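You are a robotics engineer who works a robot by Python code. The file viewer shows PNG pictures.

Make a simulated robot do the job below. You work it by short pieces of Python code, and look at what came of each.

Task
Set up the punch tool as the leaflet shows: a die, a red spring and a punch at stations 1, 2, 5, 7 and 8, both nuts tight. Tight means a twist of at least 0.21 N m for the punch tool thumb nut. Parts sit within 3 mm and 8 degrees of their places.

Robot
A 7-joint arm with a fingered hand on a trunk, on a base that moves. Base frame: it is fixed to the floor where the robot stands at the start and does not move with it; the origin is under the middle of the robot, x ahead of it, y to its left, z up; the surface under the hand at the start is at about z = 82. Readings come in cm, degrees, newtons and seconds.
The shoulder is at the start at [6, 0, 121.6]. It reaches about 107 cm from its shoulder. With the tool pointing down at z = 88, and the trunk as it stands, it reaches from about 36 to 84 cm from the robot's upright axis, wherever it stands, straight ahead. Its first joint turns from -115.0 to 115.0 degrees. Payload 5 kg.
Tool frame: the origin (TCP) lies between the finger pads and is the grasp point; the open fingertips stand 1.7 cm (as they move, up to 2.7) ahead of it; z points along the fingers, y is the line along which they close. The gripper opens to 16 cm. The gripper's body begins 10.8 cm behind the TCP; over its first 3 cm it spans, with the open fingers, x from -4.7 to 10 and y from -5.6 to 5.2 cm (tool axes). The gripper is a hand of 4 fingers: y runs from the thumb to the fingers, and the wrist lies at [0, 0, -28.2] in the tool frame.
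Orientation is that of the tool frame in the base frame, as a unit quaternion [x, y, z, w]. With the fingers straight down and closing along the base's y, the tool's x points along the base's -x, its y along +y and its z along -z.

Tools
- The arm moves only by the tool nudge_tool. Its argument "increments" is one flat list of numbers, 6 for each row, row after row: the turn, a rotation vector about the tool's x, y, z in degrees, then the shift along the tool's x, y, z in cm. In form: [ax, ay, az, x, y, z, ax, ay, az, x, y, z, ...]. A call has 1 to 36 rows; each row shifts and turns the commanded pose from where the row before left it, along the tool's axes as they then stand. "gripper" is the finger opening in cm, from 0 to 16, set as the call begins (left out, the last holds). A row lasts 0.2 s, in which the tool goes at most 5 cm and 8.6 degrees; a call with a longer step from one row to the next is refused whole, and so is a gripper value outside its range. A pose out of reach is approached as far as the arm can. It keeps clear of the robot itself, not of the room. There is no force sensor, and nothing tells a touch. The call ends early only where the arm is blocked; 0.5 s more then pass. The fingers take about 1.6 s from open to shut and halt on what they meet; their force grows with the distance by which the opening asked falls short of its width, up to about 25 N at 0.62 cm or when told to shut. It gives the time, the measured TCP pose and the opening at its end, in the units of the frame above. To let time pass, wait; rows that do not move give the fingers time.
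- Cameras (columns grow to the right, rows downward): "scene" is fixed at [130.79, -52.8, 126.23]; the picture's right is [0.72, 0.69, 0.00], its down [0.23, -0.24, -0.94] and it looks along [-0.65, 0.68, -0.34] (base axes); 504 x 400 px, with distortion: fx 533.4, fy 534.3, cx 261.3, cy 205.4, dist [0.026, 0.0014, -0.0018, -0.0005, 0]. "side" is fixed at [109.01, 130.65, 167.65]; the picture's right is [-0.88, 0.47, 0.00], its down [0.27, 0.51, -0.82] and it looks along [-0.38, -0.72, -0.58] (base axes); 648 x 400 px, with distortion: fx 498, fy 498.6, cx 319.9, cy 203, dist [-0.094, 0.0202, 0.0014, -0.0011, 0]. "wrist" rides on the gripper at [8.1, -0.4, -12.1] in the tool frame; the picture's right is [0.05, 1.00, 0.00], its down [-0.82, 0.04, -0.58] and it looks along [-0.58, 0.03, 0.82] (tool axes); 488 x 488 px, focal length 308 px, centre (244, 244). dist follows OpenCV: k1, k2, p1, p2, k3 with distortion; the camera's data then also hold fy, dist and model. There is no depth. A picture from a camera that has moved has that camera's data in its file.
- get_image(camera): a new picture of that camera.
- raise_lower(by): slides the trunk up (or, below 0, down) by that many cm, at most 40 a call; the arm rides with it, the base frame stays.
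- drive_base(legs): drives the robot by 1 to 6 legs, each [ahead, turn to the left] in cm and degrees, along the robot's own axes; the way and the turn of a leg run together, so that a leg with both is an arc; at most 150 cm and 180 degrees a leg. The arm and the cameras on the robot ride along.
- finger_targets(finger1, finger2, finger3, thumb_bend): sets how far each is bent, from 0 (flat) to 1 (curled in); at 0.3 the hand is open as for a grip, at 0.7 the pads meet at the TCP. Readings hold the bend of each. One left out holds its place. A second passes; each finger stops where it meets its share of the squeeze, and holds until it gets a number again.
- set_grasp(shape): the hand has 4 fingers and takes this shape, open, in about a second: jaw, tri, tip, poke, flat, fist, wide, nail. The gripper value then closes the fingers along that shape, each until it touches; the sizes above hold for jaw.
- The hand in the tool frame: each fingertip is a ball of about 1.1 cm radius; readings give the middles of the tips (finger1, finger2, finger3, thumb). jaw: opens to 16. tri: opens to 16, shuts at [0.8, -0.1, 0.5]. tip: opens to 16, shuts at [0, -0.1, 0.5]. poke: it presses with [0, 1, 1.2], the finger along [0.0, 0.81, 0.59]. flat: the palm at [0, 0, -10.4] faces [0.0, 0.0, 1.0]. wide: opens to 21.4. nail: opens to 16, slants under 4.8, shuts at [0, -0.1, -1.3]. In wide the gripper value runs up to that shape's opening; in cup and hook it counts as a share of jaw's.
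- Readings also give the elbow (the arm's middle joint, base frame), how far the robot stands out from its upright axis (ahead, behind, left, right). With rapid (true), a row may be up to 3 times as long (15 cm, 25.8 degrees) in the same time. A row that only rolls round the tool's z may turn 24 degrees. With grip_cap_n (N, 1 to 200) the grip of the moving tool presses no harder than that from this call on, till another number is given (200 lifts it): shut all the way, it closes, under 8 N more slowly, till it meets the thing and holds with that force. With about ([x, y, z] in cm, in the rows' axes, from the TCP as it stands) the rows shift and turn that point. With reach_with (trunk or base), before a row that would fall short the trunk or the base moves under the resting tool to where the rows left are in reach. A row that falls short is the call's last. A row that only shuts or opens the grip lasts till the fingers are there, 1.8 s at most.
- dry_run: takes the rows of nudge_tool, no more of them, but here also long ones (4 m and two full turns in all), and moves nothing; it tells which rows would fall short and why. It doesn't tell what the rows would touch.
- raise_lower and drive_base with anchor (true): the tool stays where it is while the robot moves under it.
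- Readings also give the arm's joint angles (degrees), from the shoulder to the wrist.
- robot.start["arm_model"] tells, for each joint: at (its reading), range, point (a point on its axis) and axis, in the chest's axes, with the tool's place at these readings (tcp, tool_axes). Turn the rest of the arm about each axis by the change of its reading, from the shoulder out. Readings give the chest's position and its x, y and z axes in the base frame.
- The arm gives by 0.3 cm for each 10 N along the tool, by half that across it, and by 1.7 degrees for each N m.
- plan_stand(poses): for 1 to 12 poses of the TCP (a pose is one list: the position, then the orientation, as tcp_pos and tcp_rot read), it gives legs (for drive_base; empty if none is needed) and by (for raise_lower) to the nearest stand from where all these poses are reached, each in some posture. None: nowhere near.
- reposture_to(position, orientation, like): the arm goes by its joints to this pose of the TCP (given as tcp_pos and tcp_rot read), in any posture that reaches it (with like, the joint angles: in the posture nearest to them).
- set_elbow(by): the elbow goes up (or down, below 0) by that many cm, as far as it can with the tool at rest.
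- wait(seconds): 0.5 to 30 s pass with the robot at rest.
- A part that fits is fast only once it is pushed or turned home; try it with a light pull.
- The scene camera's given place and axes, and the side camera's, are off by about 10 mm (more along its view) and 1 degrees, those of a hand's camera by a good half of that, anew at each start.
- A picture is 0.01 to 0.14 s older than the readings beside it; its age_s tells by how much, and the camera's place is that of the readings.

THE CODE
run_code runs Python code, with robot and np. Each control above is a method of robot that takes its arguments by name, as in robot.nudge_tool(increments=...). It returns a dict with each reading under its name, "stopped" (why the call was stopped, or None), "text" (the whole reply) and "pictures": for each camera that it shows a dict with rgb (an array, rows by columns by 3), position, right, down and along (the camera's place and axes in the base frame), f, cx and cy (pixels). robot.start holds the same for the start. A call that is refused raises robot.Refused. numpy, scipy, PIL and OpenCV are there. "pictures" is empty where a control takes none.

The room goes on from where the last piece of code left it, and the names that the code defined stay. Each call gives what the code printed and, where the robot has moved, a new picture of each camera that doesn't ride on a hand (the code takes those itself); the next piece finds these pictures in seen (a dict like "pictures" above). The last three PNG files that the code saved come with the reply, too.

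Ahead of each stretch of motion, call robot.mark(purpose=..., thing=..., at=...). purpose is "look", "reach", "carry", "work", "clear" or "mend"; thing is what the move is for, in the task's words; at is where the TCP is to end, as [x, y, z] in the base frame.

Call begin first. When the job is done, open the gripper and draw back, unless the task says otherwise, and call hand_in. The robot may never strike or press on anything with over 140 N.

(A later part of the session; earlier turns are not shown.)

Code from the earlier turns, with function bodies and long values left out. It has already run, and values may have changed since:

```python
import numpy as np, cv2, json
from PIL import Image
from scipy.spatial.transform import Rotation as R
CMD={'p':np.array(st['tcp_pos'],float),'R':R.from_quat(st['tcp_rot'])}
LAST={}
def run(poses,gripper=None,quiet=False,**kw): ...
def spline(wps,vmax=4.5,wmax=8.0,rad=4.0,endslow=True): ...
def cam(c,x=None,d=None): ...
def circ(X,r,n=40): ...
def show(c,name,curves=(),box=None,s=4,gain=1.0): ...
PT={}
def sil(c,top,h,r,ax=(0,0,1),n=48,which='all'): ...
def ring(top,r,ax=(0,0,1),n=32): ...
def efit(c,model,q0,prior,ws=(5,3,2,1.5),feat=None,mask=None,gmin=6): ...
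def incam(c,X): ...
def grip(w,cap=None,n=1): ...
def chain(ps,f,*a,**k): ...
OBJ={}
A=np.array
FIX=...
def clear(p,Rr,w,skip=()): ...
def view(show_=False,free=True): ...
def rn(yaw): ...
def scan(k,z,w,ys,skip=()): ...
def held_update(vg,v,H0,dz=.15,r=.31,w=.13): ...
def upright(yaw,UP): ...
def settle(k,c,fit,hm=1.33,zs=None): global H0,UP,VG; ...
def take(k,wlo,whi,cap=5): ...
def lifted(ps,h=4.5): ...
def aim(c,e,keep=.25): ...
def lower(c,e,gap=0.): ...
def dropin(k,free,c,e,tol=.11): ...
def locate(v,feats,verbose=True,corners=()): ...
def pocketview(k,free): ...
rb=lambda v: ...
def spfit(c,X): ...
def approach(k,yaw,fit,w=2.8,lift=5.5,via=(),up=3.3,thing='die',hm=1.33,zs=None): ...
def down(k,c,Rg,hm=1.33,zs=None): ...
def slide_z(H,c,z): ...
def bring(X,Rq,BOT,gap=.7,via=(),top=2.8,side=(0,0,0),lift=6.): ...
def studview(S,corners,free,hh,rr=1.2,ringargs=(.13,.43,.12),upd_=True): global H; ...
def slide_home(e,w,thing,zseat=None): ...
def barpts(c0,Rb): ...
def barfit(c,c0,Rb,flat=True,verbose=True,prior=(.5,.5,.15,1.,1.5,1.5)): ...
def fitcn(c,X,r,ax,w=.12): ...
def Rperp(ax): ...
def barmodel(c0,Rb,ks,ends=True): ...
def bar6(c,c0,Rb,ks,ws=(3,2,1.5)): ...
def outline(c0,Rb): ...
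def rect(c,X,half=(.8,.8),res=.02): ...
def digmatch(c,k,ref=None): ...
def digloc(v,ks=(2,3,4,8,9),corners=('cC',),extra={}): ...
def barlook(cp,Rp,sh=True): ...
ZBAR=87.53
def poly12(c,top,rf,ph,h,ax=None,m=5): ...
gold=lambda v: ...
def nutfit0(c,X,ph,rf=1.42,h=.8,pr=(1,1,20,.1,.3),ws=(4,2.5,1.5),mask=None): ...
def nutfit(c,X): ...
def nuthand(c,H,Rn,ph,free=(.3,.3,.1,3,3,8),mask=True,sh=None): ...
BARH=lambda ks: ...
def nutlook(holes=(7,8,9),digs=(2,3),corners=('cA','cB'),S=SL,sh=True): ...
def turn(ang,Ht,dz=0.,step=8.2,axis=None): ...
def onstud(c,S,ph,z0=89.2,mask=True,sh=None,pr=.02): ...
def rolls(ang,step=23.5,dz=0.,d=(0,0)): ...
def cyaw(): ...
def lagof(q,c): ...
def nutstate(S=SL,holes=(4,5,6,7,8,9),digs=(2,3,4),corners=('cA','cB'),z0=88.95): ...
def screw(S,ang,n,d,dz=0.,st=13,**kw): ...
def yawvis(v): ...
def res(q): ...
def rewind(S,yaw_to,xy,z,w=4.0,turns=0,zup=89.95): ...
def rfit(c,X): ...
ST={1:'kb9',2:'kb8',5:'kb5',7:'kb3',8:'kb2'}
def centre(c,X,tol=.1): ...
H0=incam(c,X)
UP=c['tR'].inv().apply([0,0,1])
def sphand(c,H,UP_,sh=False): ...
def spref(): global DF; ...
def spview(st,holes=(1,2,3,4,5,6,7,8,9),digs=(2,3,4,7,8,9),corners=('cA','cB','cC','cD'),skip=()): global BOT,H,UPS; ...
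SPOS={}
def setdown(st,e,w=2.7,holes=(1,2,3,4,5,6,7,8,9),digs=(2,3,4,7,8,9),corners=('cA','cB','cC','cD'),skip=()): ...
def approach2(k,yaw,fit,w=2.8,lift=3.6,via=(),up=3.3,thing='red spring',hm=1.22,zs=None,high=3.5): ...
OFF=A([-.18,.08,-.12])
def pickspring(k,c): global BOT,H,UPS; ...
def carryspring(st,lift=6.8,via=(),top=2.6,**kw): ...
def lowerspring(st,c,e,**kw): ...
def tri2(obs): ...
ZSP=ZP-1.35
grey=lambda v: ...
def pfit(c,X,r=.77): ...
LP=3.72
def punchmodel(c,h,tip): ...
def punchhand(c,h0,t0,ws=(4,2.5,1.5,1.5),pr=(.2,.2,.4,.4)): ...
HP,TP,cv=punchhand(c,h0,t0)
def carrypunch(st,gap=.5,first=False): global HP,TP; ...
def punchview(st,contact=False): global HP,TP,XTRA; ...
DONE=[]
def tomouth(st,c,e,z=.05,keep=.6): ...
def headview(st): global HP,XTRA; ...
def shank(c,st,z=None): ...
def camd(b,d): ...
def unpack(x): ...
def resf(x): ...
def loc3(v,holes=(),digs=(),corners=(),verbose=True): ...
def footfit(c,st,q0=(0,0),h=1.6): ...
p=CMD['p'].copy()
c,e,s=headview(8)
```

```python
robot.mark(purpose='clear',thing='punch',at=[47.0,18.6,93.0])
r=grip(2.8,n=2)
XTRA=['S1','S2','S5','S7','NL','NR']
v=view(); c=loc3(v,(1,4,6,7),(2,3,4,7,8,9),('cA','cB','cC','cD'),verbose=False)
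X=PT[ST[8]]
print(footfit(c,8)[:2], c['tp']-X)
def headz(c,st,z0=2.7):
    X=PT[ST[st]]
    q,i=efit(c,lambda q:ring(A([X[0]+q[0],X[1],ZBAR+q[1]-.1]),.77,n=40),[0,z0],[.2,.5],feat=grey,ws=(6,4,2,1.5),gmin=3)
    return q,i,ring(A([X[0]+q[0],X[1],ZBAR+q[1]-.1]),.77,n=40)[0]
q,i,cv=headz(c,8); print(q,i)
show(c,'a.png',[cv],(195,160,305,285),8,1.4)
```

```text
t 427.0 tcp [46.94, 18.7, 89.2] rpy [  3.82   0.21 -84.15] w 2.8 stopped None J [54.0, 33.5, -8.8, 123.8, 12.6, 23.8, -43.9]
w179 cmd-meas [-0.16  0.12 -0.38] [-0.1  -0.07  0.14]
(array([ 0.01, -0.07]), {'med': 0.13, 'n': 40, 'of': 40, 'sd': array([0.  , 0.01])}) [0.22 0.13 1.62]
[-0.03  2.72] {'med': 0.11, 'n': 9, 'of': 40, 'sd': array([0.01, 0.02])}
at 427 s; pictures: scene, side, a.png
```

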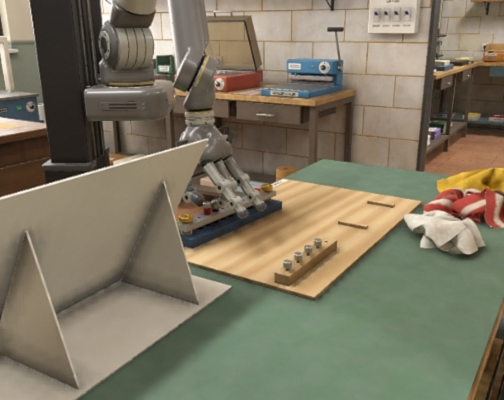

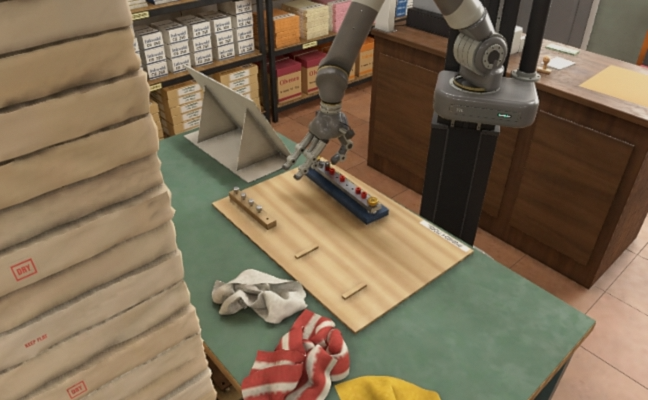

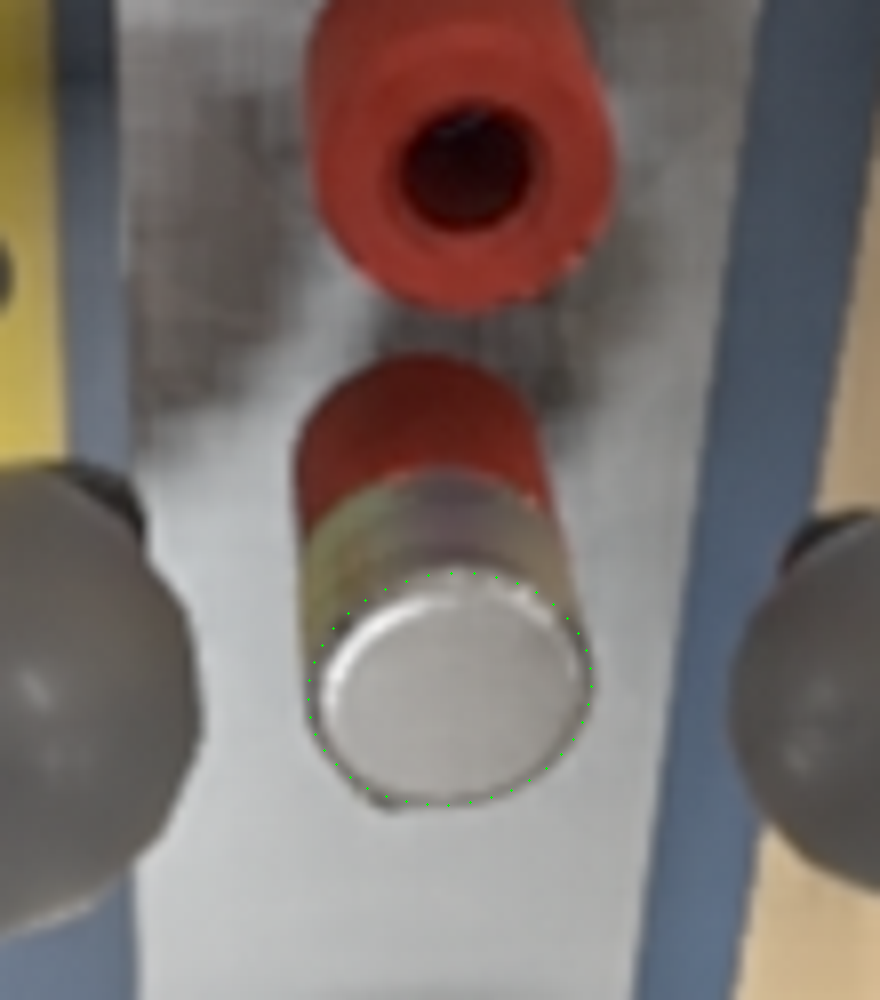

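```python
DONE.append(8); FIX['S8']=(PT[ST[8]][:2],PT[ST[8]][:2],.78,90.3)
v,c=approach2('p2',-79,pfit,lift=3.8,high=2.5,thing='punch',hm=1.22,zs=ZSP,up=3.0); print(OBJ['p2'])
```

```text
[(0.5, 'S8'), (1.3, 'S8'), (2.1, 'S8'), (2.6, 'S8'), (5.4, 'S8'), (3.6, 'p3'), (4.3, 'p3'), (5.2, 'p3'), (4.3, 'p3'), (3.3, 'rack')]
t 429.7 tcp [72.04, 25.2, 88.23] rpy [  2.47   0.26 -79.28] w 2.8 stopped None J [43.9, 59.2, -11.7, 71.1, -0.7, 57.0, -38.7]
w180 cmd-meas [ 0.    0.24 -0.02] [-0.29 -0.01  0.2 ]
head [72.04 25.33  0.77] 0.13 40
[72.04 25.33 86.68]
at 430 s; pictures: scene, side, b.png
```

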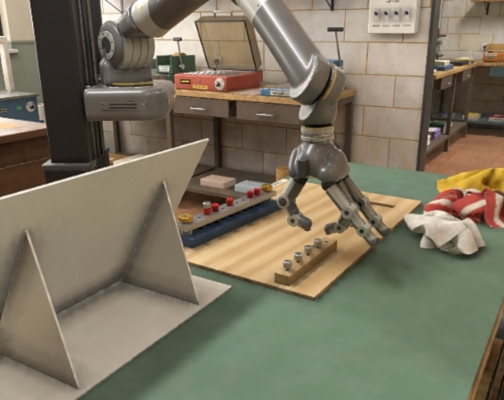

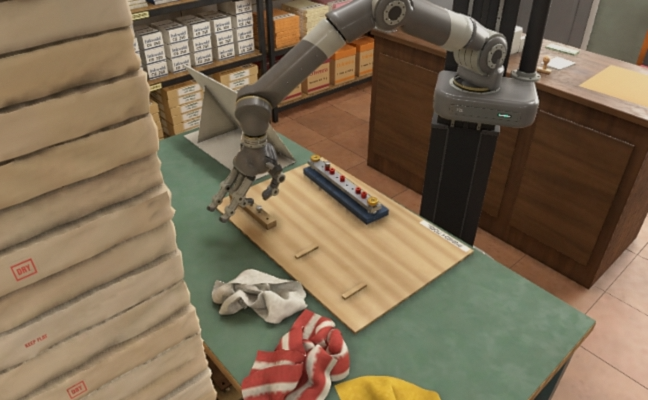

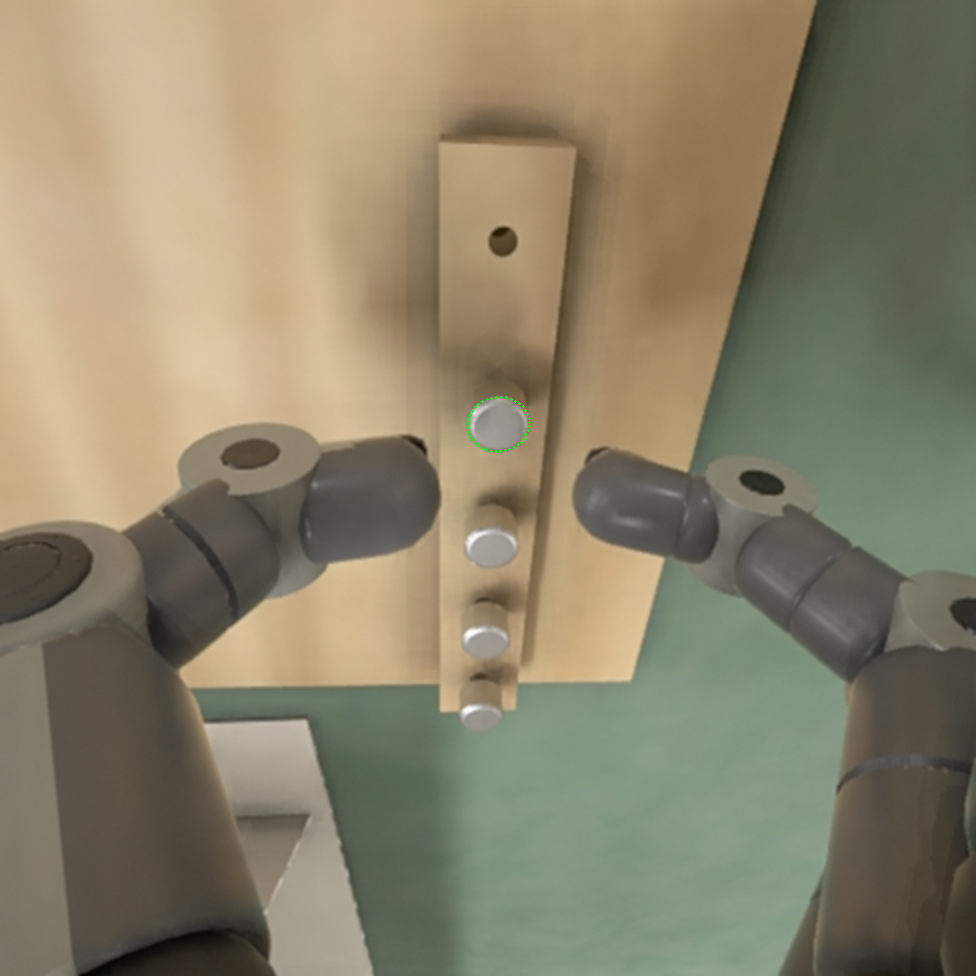

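```python
im=settle('p2',c,pfit,hm=1.18,zs=ZSP); Image.fromarray(im).save('a.png')
```

```text
want [72.34 25.39 85.22] clear (0.5, 'rack')
t 431.0 tcp [72.18, 25.39, 85.27] rpy [  2.47   0.26 -79.28] w 2.8 stopped None J [44.1, 62.4, -11.2, 69.6, 0.2, 54.8, -38.0]
w181 cmd-meas [-0.16  0.31 -0.08] [-0.28  0.01  0.14]
head [71.97 25.32  0.78] 0.25 40
tcp [72.37 25.36 85.24] in tool [ 0.04 -0.34 -1.46]
at 431 s; pictures: scene, side, a.png
```

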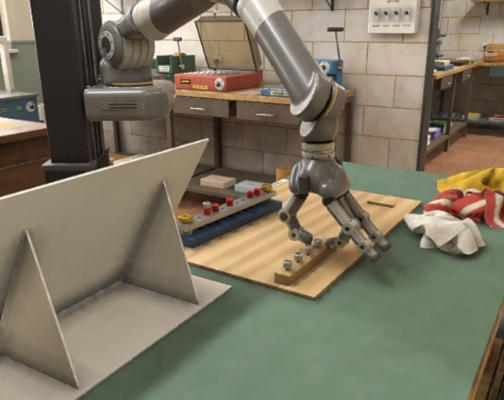

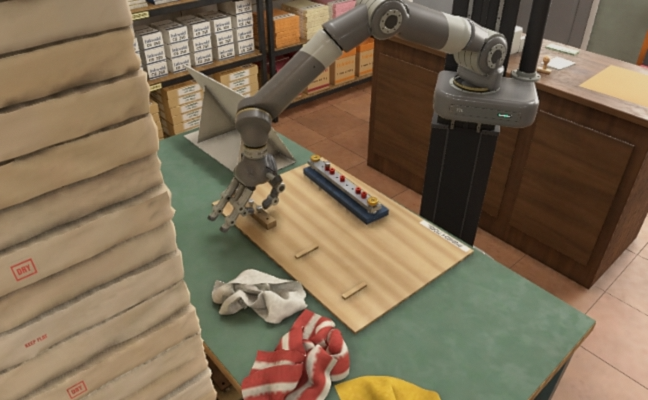

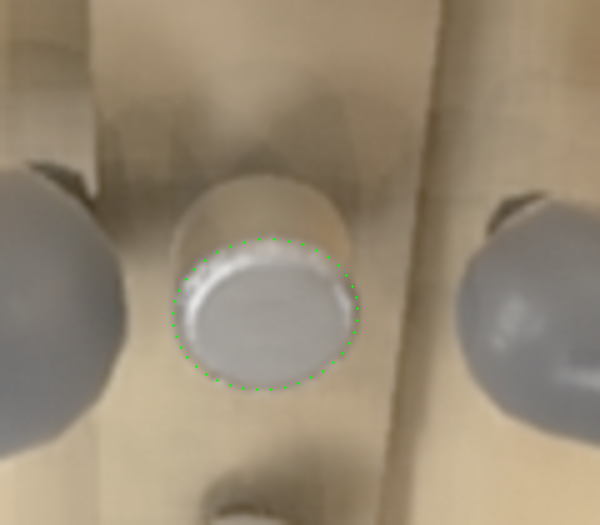

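```python
HP1,TP1=HP.copy(),TP.copy()
take('p2',.85,1.45,cap=6)
v=view(free=False); c=cam(v)
h0=H0+[-.03,.12,.03]
HP,TP,cv=punchhand(c,h0,h0+(TP1-HP1),pr=(.2,.2,.05,.05))
show(c,'a.png',[cv],(205,170,295,285),8,1.4); print(H0,HP1,TP1,UP)
```

```text
t 432.5 tcp [72.18, 25.4, 85.23] rpy [  2.47   0.26 -79.28] w 1.24 stopped None J [44.1, 62.4, -11.2, 69.6, 0.2, 54.8, -38.0]
[[3.02, 11.17, -0.43], [0.0, 1.39, -1.17], [-2.98, 11.33, -0.65], [-0.05, -2.15, -1.29]] [0.12, 0.73, 0.11, 0.56]
w182 cmd-meas [-0.16  0.3  -0.04] [-0.27  0.01  0.12]
punch top [-0.11 -0.23 -1.43] tip [ 0.24 -0.61  2.25] lean [ 4.32 -4.93] 0.52 42
[ 0.04 -0.34 -1.46] [-0.08 -0.14 -1.41] [-0.11 -0.47  2.3 ] [ 0.    0.04 -1.  ]
at 433 s; pictures: scene, side, a.png
```

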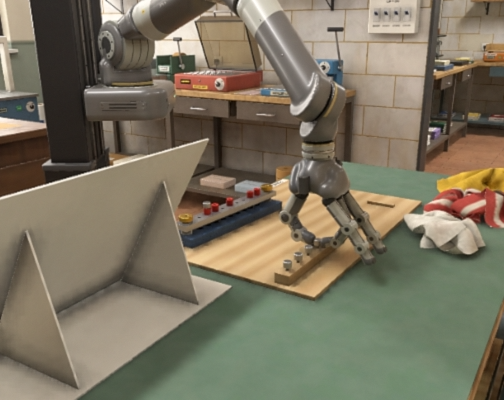

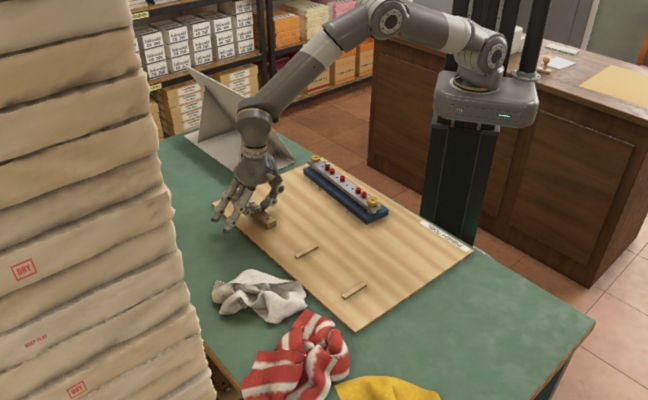

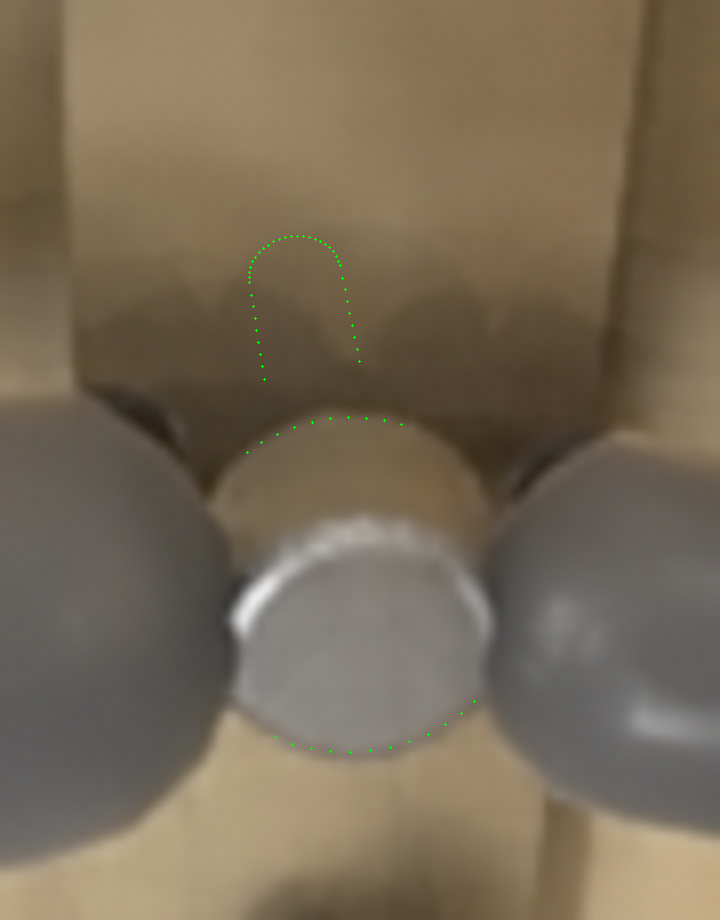

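```python
HP=A([-.09,-.22,-1.44]); TP=HP+(TP1-HP1)
def carrypunch(st,gap=.7,via=()):
    global HP,TP,XTRA
    u=(HP-TP)/LP; Rq=upright(-84,u); X=SPOS[st].copy(); X[:2]=.5*X[:2]+.5*PT[ST[st]][:2]
    tgt=X+[0,0,gap]-Rq.apply(TP)+OFF; p=CMD['p']
    robot.mark(purpose='carry',thing='punch',at=[float(x) for x in tgt-[0,0,gap+2.3]])
    ps=[(p+[0,0,z],CMD['R']) for z in (.5,1.2,2.0,2.9)]
    wp=[(A([p[0]-1.2,p[1],92.0]),CMD['R'])]+list(via)+[(tgt+[0,.3,2.0],Rq),(tgt,Rq)]
    ps=chain(ps,spline,wp,rad=2.5)
    print([clear(q,r_,1.2) for q,r_ in ps])
    r=run(ps+ps[-1:]); assert .8<r['gripper_width']<1.4
    XTRA=['S%d'%s for s in (1,2,5,7,8) if s not in DONE and s!=st]+['NL','NR']
    v=view(); c=loc3(v,(1,4,6,7),(2,3,4,7,8,9),('cA','cB','cC','cD'))
    HP,TP,cv=punchhand(c,HP,TP)
    T=c['tp']+c['tR'].apply(TP); e=T-PT[ST[st]]; print('tip from bar hole',e,'from spring',T-SPOS[st],'cmd-true',CMD['p']-c['tp'])
    show(c,'a.png',[cv,circ(SPOS[st]-[0,0,.06],.35,20)],(205,170,295,285),8,1.4); return c,e
c,e=carrypunch(7)
```

```text
[(0.7, 'rack'), (1.4, 'rack'), (2.2, 'rack'), (3.1, 'rack'), (6.3, 'p3'), (5.2, 'p3'), (5.1, 'p3'), (6.3, 'S8'), (4.3, 'S8'), (4.0, 'S8'), (3.6, 'S8'), (2.6, 'S8')]
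t 435.6 tcp [46.57, 21.0, 92.15] rpy [  4.74   0.57 -84.05] w 1.12 stopped None J [50.8, 28.2, -9.6, 126.5, 11.2, 25.7, -41.2]
w183 cmd-meas [ 0.09  0.39 -0.08] [-0.14 -0.22  0.11]
loc {'kb4': [0.1, -0.2], 'kb6': [-0.0, 0.0], 'NR': [-0.0, 0.1], 'g7': [-0.1, 0.1], 'g8': [-0.0, -0.1], 'cC': [0.3, 0.4], 'cD': [0.1, 0.1]} [0.06 0.06 0.11]
punch top [-0.07 -0.19 -1.44] tip [-0.04 -0.44  2.27] lean [-0.93 -1.07] 0.4 56
tip from bar hole [-0.12 -0.12  2.37] from spring [-0.12 -0.19  0.77] cmd-true [ 0.03  0.32 -0.18]
at 436 s; pictures: scene, side, a.png
```

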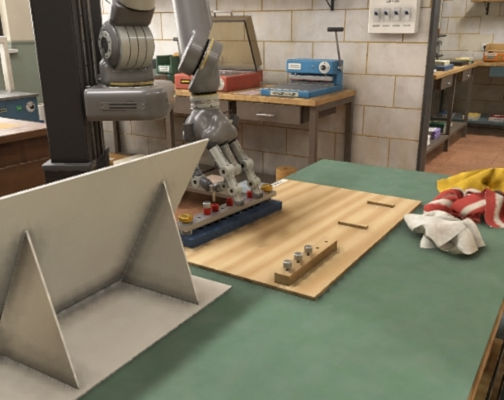

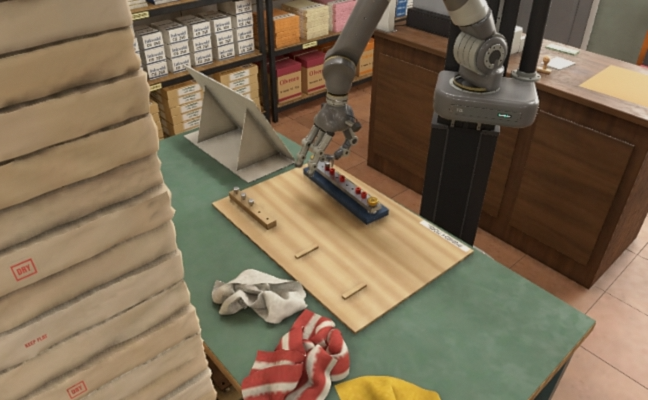

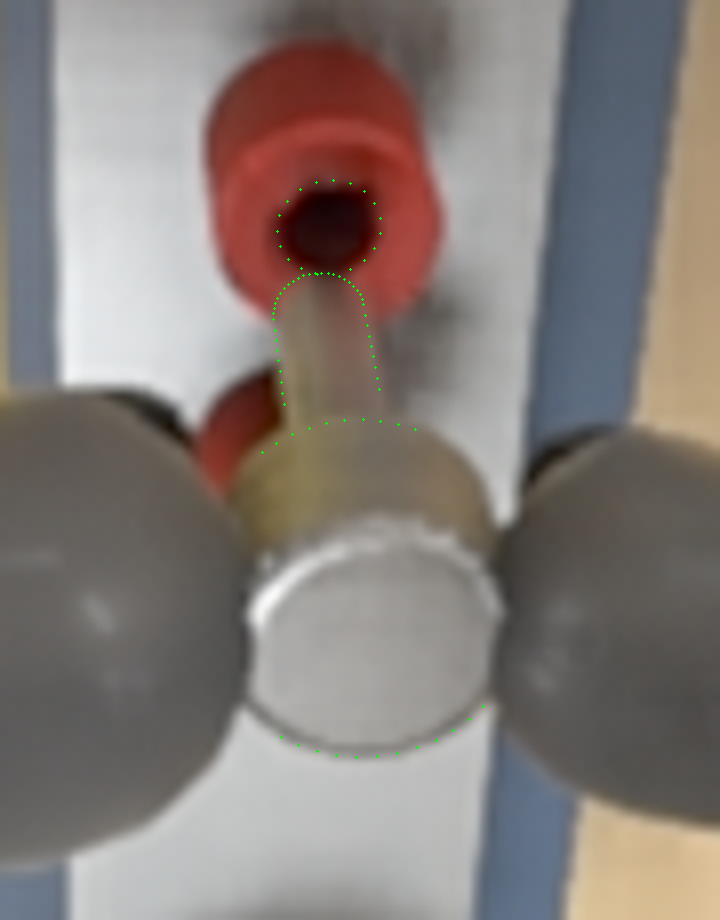

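```python
def tomouth(st,c,e,z=.05,keep=.45,mix=.6):
    u=(HP-TP)/LP; Rq=upright(-84,u); dR=Rq*c['tR'].inv(); Rn=R.from_rotvec(.8*dR.as_rotvec())*CMD['R']
    T=e+PT[ST[st]]; X=SPOS[st].copy(); X[:2]=mix*X[:2]+(1-mix)*PT[ST[st]][:2]; d=T-X-[0,0,z]
    d=d+Rn.apply(TP)-CMD['R'].apply(TP)
    p=aim(c,d,keep); h=CMD['p'][2]-p[2]; print('move',p-CMD['p'])
    run([(p+[0,0,h*.6],Rn),(p+[0,0,h*.25],Rn),(p,Rn)])
    return punchview(st)
c,e=tomouth(7,c,e)
```

```text
move [ 0.04  0.1  -0.68]
t 436.8 tcp [46.78, 21.25, 91.41] rpy [  4.2   -0.38 -84.18] w 1.12 stopped None J [48.6, 29.4, -10.8, 126.1, 10.5, 24.9, -39.1]
w184 cmd-meas [-0.08  0.26 -0.13] [0.06 0.09 0.23]
loc {'kb4': [-0.0, -0.0], 'kb6': [-0.0, -0.1], 'S5': [0.1, -0.2], 'NR': [-0.0, 0.0], 'g4': [0.1, 0.4], 'g7': [-0.1, 0.2], 'g8': [-0.1, 0.2], 'cC': [-0.1, -0.1], 'cD': [0.2, -0.0]} [0.05 0.12 0.05]
punch top [-0.06 -0.22 -1.44] tip [-0.04 -0.42  2.27] lean [-1.13  0.08] 0.25 59
tip from bar hole [0.09 0.12 1.69] from spring [0.08 0.05 0.09] cmd-true [-0.13  0.14 -0.18]
at 437 s; pictures: scene, side, a.png
```

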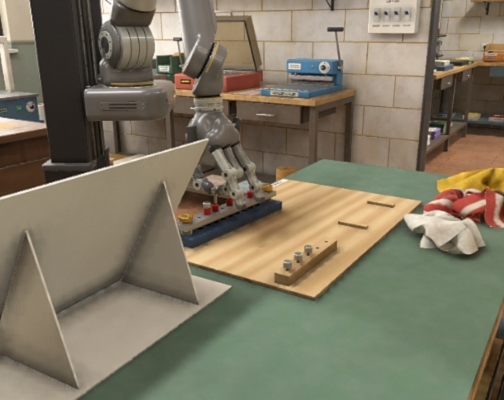

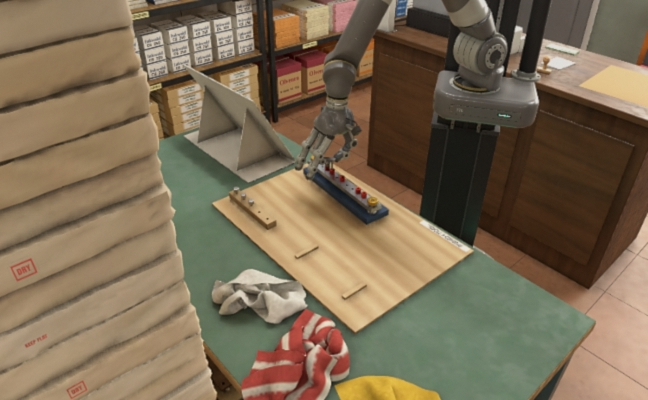

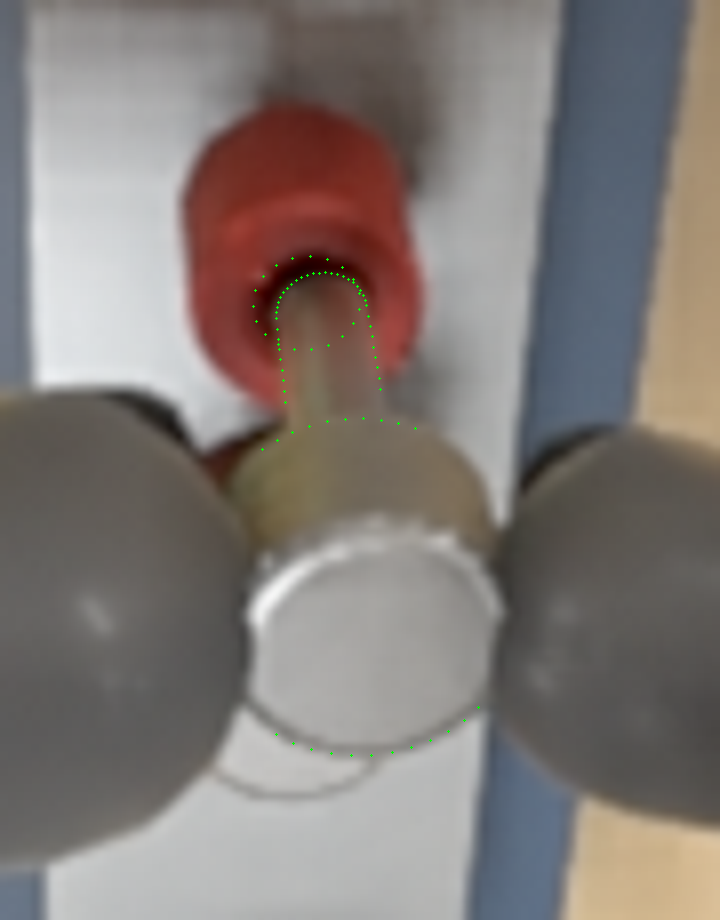

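```python
def headview(st,quiet=False):
    global XTRA
    XTRA=['S%d'%s for s in (1,2,5,7,8) if s not in DONE and s!=st]+['NL','NR']
    v=view(free=False); c=loc3(v,(1,4,6,7),(2,3,4,7,8,9),('cA','cB','cC','cD'),verbose=False)
    u=(HP-TP)/LP; W=lambda x:c['tp']+c['tR'].apply(x)
    def mm(q):
        a=sil(c,W(HP+A([q[0],q[1],0])-.1*u),1.0,.775,c['tR'].apply(u),n=48); ka=np.r_[np.arange(5,19),np.arange(30,42)]; return tuple(x[ka] for x in a)
    q,i=efit(c,mm,[0,0],[.2,.2],ws=(3,2,1.5),gmin=3)
    T=W(TP); X=PT[ST[st]]; s,j,cv=footfit(c,st,(T-X)[:2]*.7)
    print('head shift',q,i['med'],'| tip from hole',T-X,'head',W(HP+[q[0],q[1],0])-X,'| foot',s,j['med'],j['n'],'| cmd-true',CMD['p']-c['tp'],LAST['gripper_width'])
    show(c,'a.png',[mm(q)[0],cv],(205,170,295,285),8,1.4); return c,T-X,s
p=CMD['p'].copy(); Rc=CMD['R']
run([(p+[-.06,-.04,-.2],Rc),(p+[-.09,-.06,-.55],Rc),(p+[-.11,-.08,-.95],Rc),(p+[-.11,-.08,-1.25],Rc),(p+[-.11,-.08,-1.42],Rc)])
c,e,s=headview(7)
```

```text
t 438.0 tcp [46.66, 21.07, 90.09] rpy [  4.2   -0.38 -84.09] w 1.12 stopped None J [49.8, 31.3, -9.6, 126.0, 11.8, 22.8, -39.5]
w185 cmd-meas [-0.14  0.28 -0.24] [0.04 0.07 0.11]
head shift [0.05 0.05] 0.37 | tip from hole [ 0.03 -0.04  0.28] head [0.01 0.02 4.01] | foot [0.03 0.  ] 0.12 40 | cmd-true [-0.19  0.22 -0.19] 1.12
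at 438 s; pictures: scene, side, a.png
```

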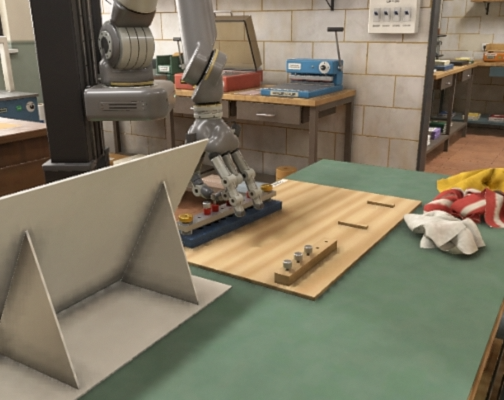

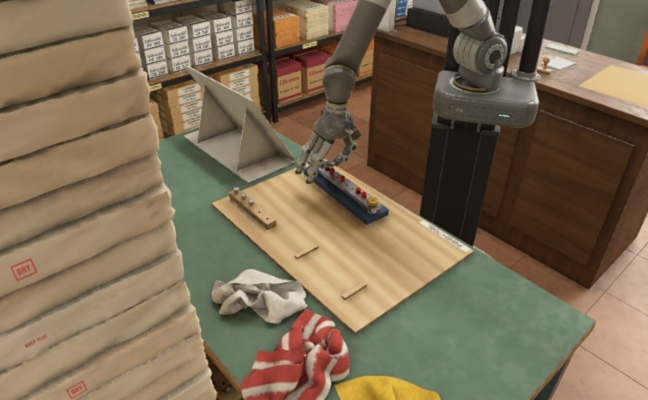

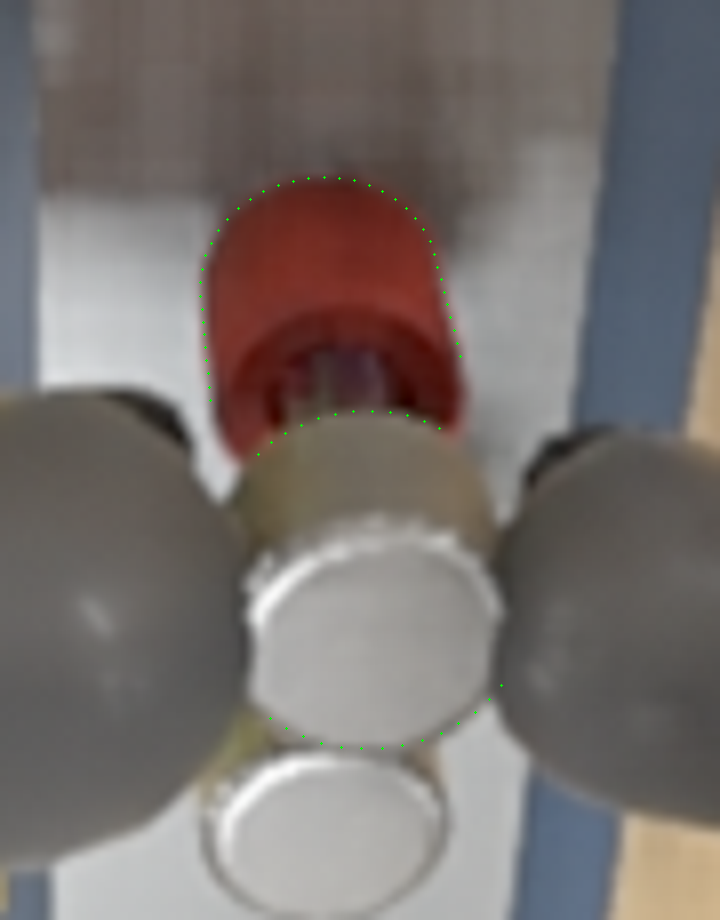

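```python
p=CMD['p'].copy(); Rc=CMD['R']
run([(p+[-.02,-.01,-.2],Rc),(p+[-.03,-.02,-.42],Rc),(p+[-.03,-.02,-.65],Rc)])
c,e,s=headview(7)
```

```text
t 439.0 tcp [46.59, 21.05, 89.28] rpy [  4.12  -0.46 -84.09] w 1.12 stopped None J [50.4, 32.3, -9.0, 126.0, 12.5, 21.6, -39.7]
w186 cmd-meas [-0.13  0.24  0.01] [0.05 0.07 0.22]
head shift [-0.03 -0.09] 0.53 | tip from hole [-0.12 -0.09 -0.51] head [-0.28 -0.13  3.21] | foot [-0.09 -0.05] 0.14 39 | cmd-true [-0.07  0.25 -0.05] 1.12
at 439 s; pictures: scene, side, a.png
```

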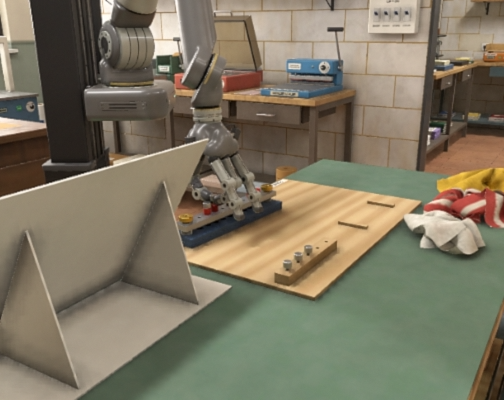

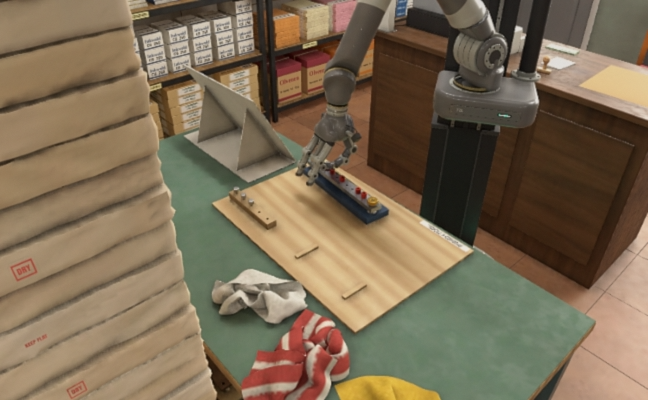

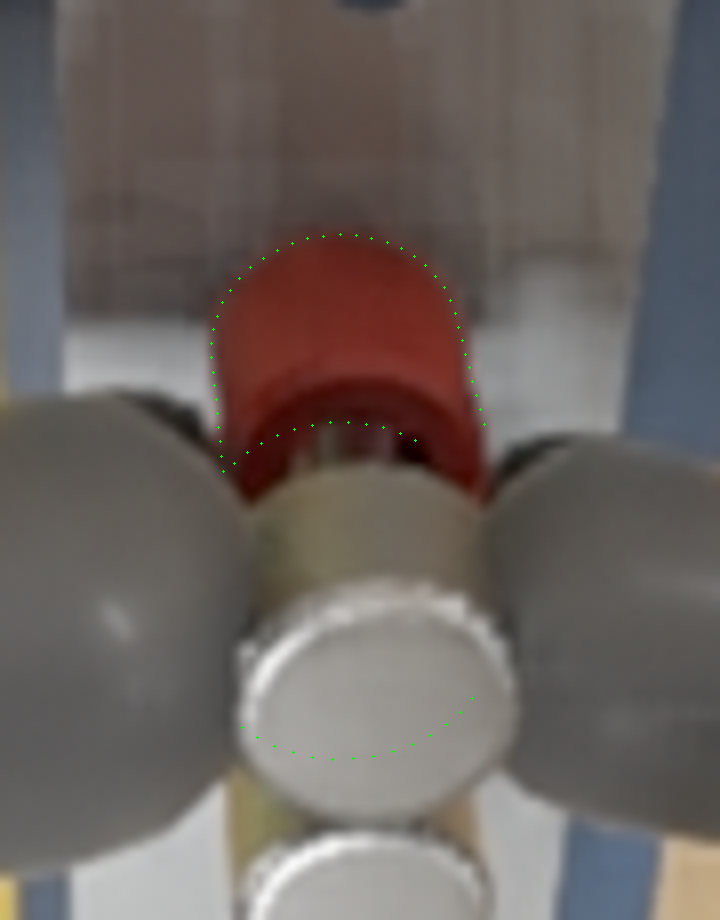

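```python
X=PT[ST[7]]
def headfit(c,H,pr=(.3,.3,.3)):
    """head outline: top face's far edge and lower rim's near edge"""
    def mm(q):
        a=sil(c,A(q)-[0,0,.1],1.0,.775,A([0,0,1.]),n=48); ka=np.r_[np.arange(3,21),np.arange(30,42)]; return tuple(x[ka] for x in a)
    q,i=efit(c,mm,H,pr,ws=(4,3,2,1.5),gmin=3); return q,i,mm(q)[0]
q,i,cv=headfit(c,X+[-.1,-.05,LP],(.3,.3,.02)); print(q-X,i, incam(c,q))
q2,i,cv2_=headfit(c,X+[-.1,-.05,LP],(.3,.3,.5)); print(q2-X,i, incam(c,q2))
print(c['tp']-X, LAST['fingertips'])
show(c,'a.png',[cv,footfit(c,7)[2]],(205,170,295,285),8,1.4);
```

```text
[-0.18 -0.05  3.73] {'med': 0.31, 'n': 29, 'of': 30, 'sd': array([0.01, 0.02, 0.02])} [-0.03 -0.17 -1.96]
[-0.2  -0.01  3.8 ] {'med': 0.33, 'n': 29, 'of': 30, 'sd': array([0.02, 0.03, 0.05])} [ 0.01 -0.17 -2.02]
[ 0.12 -0.01  1.79] [[3.01, 9.63, 0.41], [-0.05, 1.35, -1.16], [-2.95, 9.51, 0.55], [0.01, -1.89, -1.58]]
at 439 s; pictures: a.png
```

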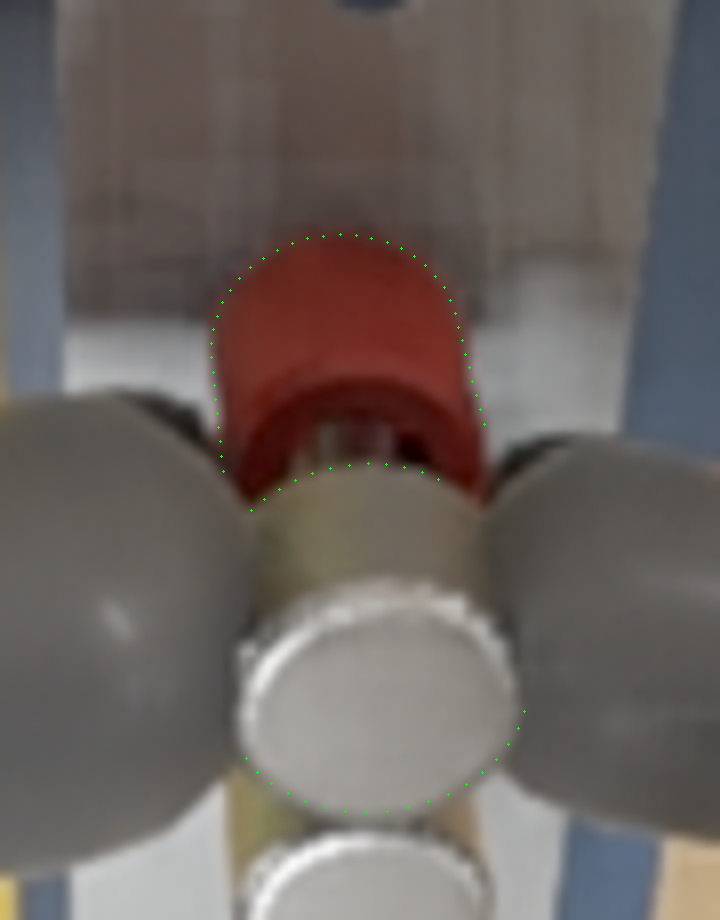

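```python
HP=incam(c,q); TP=incam(c,X+[-.12,-.02,0]); print(HP,TP)
robot.mark(purpose='mend',thing='punch',at=[46.8,21.05,88.9])
p=CMD['p'].copy(); Rc=CMD['R']
run([(p+[0.0,-.03,.14],Rc),(p+[.09,-.05,.14],Rc)])
c,e,s=headview(7); print(c['tp']-X)
```

```text
[-0.03 -0.17 -1.96] [ 0.03 -0.38  1.77]
t 440.0 tcp [46.57, 21.0, 89.59] rpy [  4.2   -0.38 -84.18] w 0.68 stopped None J [50.4, 32.0, -9.2, 126.0, 12.3, 21.9, -39.7]
w187 cmd-meas [ 0.02  0.3  -0.22] [0.02 0.06 0.32]
head shift [ 0.04 -0.01] 0.36 | tip from hole [-0.08 -0.07  0.24] head [-0.15 -0.06  3.97] | foot [-0.23 -0.06] 0.01 38 | cmd-true [-0.02  0.25 -0.16] 0.68
[ 0.17 -0.05  2.03]
at 440 s; pictures: scene, side, a.png
```

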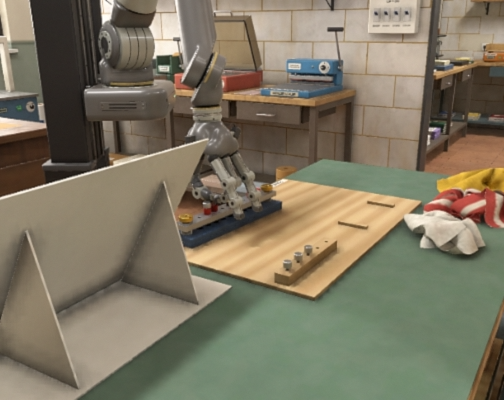

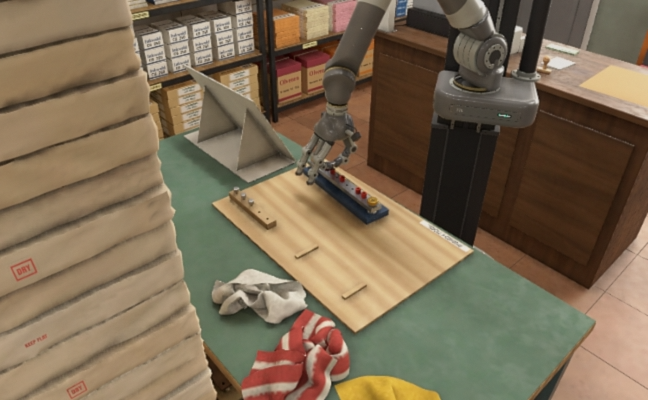

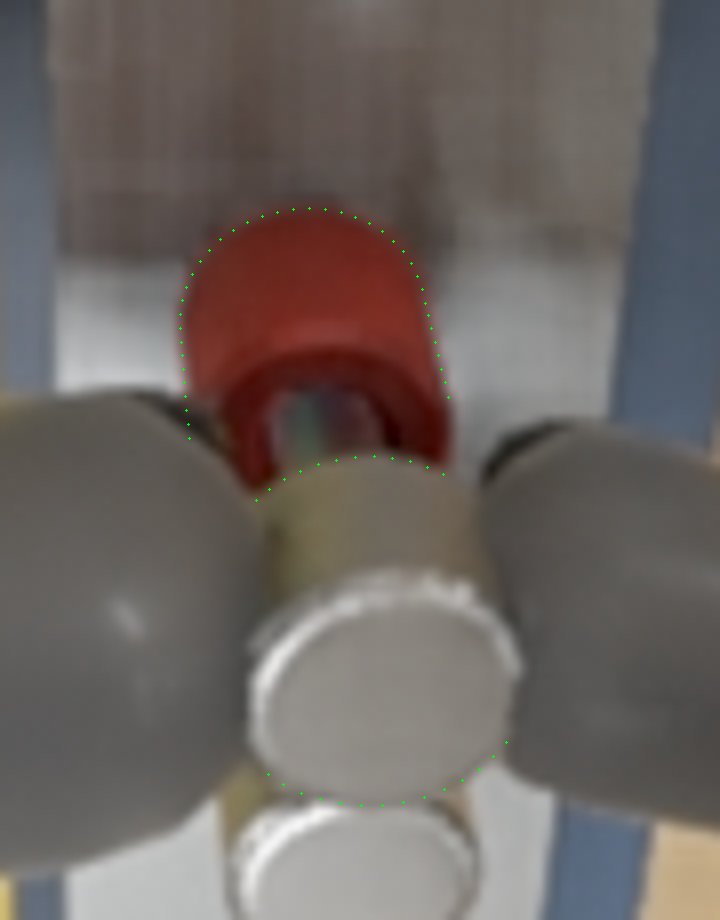

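```python
print(LAST['fingertips'],LAST['bend'],LAST['gripper_width'])
ims=[show(cam('w%d'%n),None,[],(185,170,315,300),5,1.5) for n in (185,186,187)]
Image.fromarray(np.hstack(ims)).save('a.png')
sc=seen['scene']['rgb']; sd=seen['side']['rgb']
Image.fromarray(np.hstack([np.array(Image.fromarray(sc).crop((170,160,260,240)).resize((720,640),Image.BICUBIC)),np.array(Image.fromarray(sd).crop((290,130,380,210)).resize((720,640),Image.BICUBIC))])).save('b.png')
```

```text
[[2.95, 9.46, 0.47], [0.05, 1.21, -1.06], [-2.95, 9.51, 0.55], [-0.08, -1.82, -1.44]] [0.27, 0.73, 0.27, 0.58] 0.68
at 440 s; pictures: a.png, b.png
```

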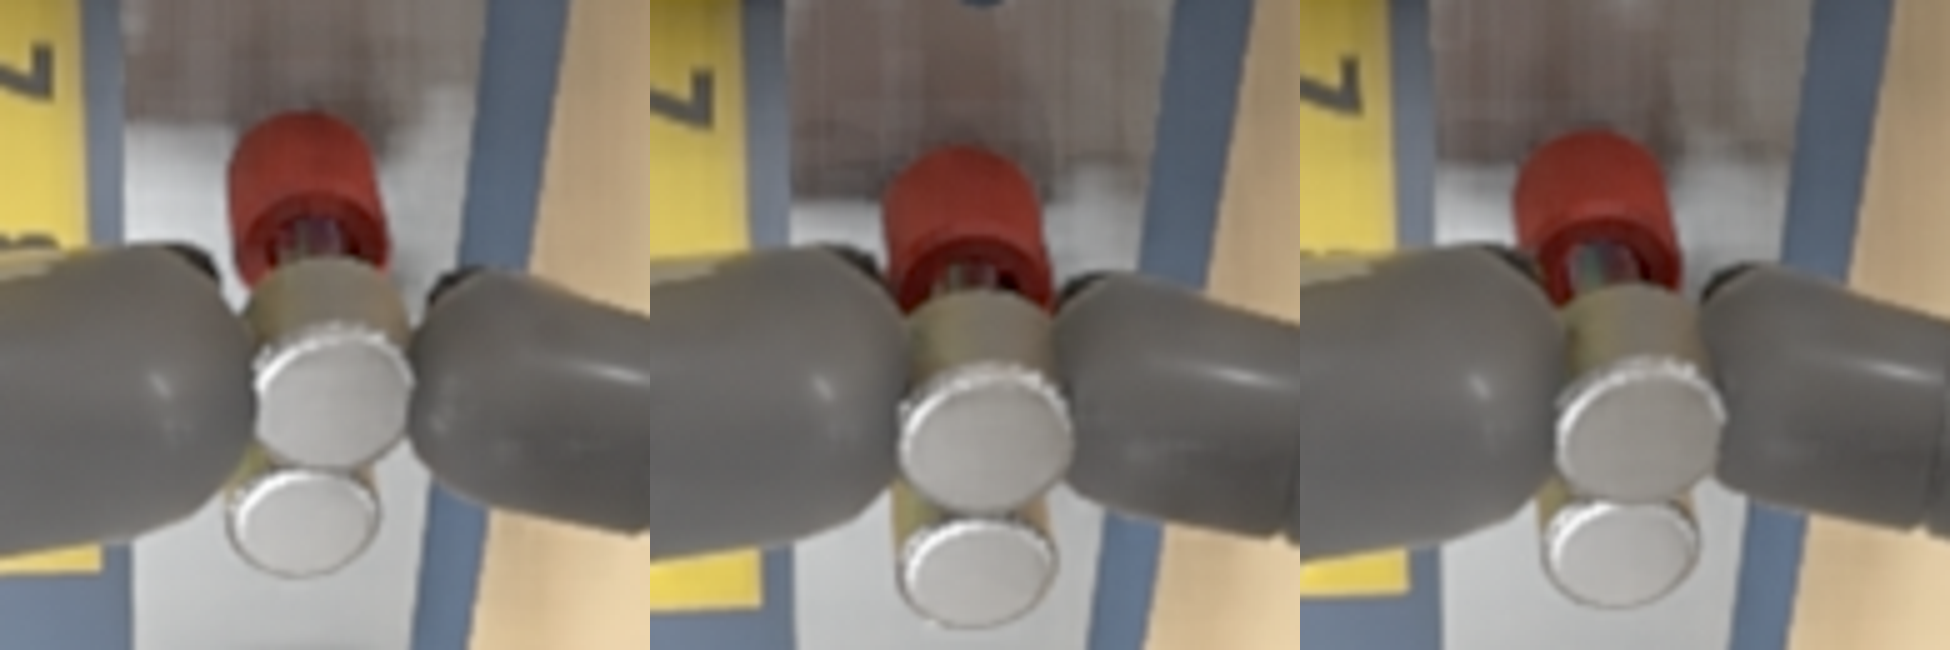

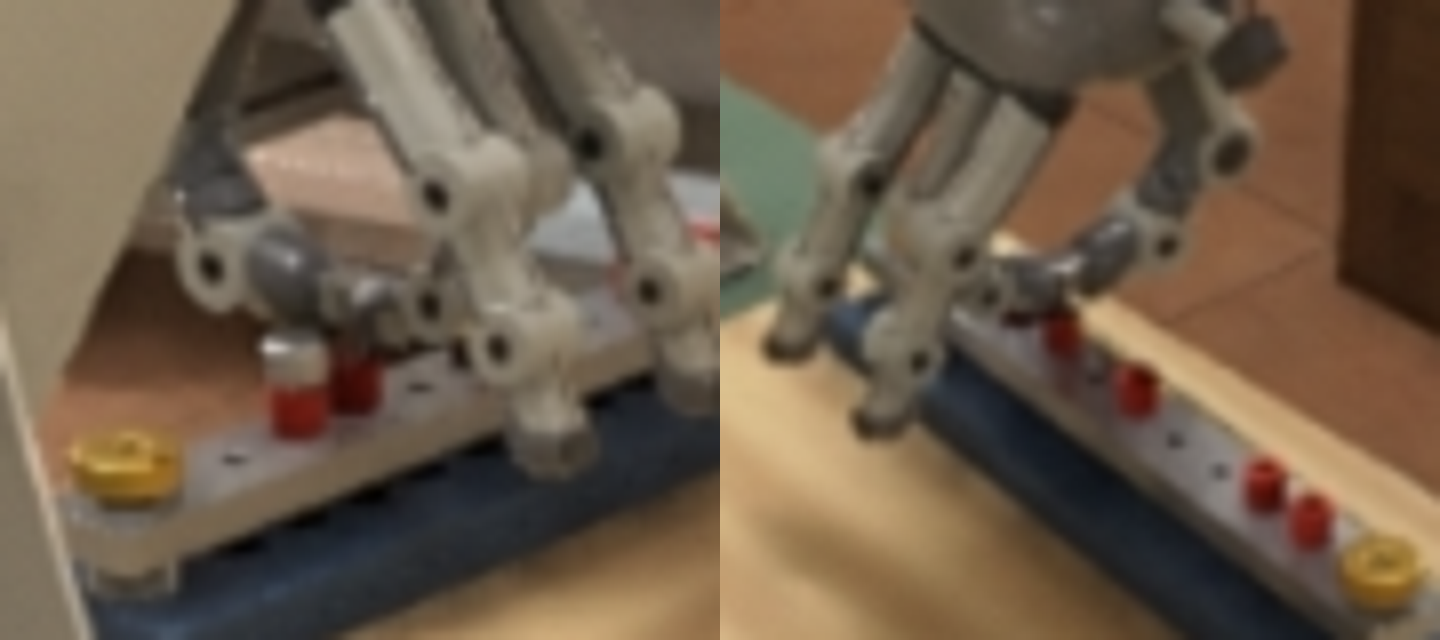

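```python
q,i,cv=headfit(c,X+[-.15,-.06,3.97],(.3,.3,.05)); print(q-X,i)
HP=incam(c,q); TP=incam(c,X+[-.28,-.02,q[2]-X[2]-LP]); print(HP,TP)
p=CMD['p'].copy(); Rc=CMD['R']
run([(p+[.12,0,-.03],Rc),(p+[.21,0.0,-.08],Rc)])
c,e,s=headview(7); print(c['tp']-X,LAST['fingertips'])
```

```text
[-0.15  0.01  4.07] {'med': 0.29, 'n': 27, 'of': 30, 'sd': array([0.02, 0.03, 0.04])}
[ 0.08 -0.16 -2.05] [ 0.09 -0.57  1.65]
t 441.2 tcp [47.08, 20.94, 89.48] rpy [  4.11  -0.45 -84.18] w 0.67 stopped None J [50.2, 32.4, -9.3, 125.3, 12.2, 22.3, -39.6]
w188 cmd-meas [-0.14  0.26 -0.22] [-0.06  0.15  0.18]
head shift [-0.01 -0.  ] 0.36 | tip from hole [ 0.1  -0.01  0.28] head [0.22 0.   4.  ] | foot [ 0.1  -0.09] 0.22 37 | cmd-true [-0.19  0.24 -0.18] 0.67
[ 0.55 -0.05  1.97] [[2.95, 9.46, 0.47], [0.01, 1.22, -1.27], [-2.95, 9.51, 0.55], [-0.08, -1.82, -1.44]]
at 441 s; pictures: scene, side, a.png
```

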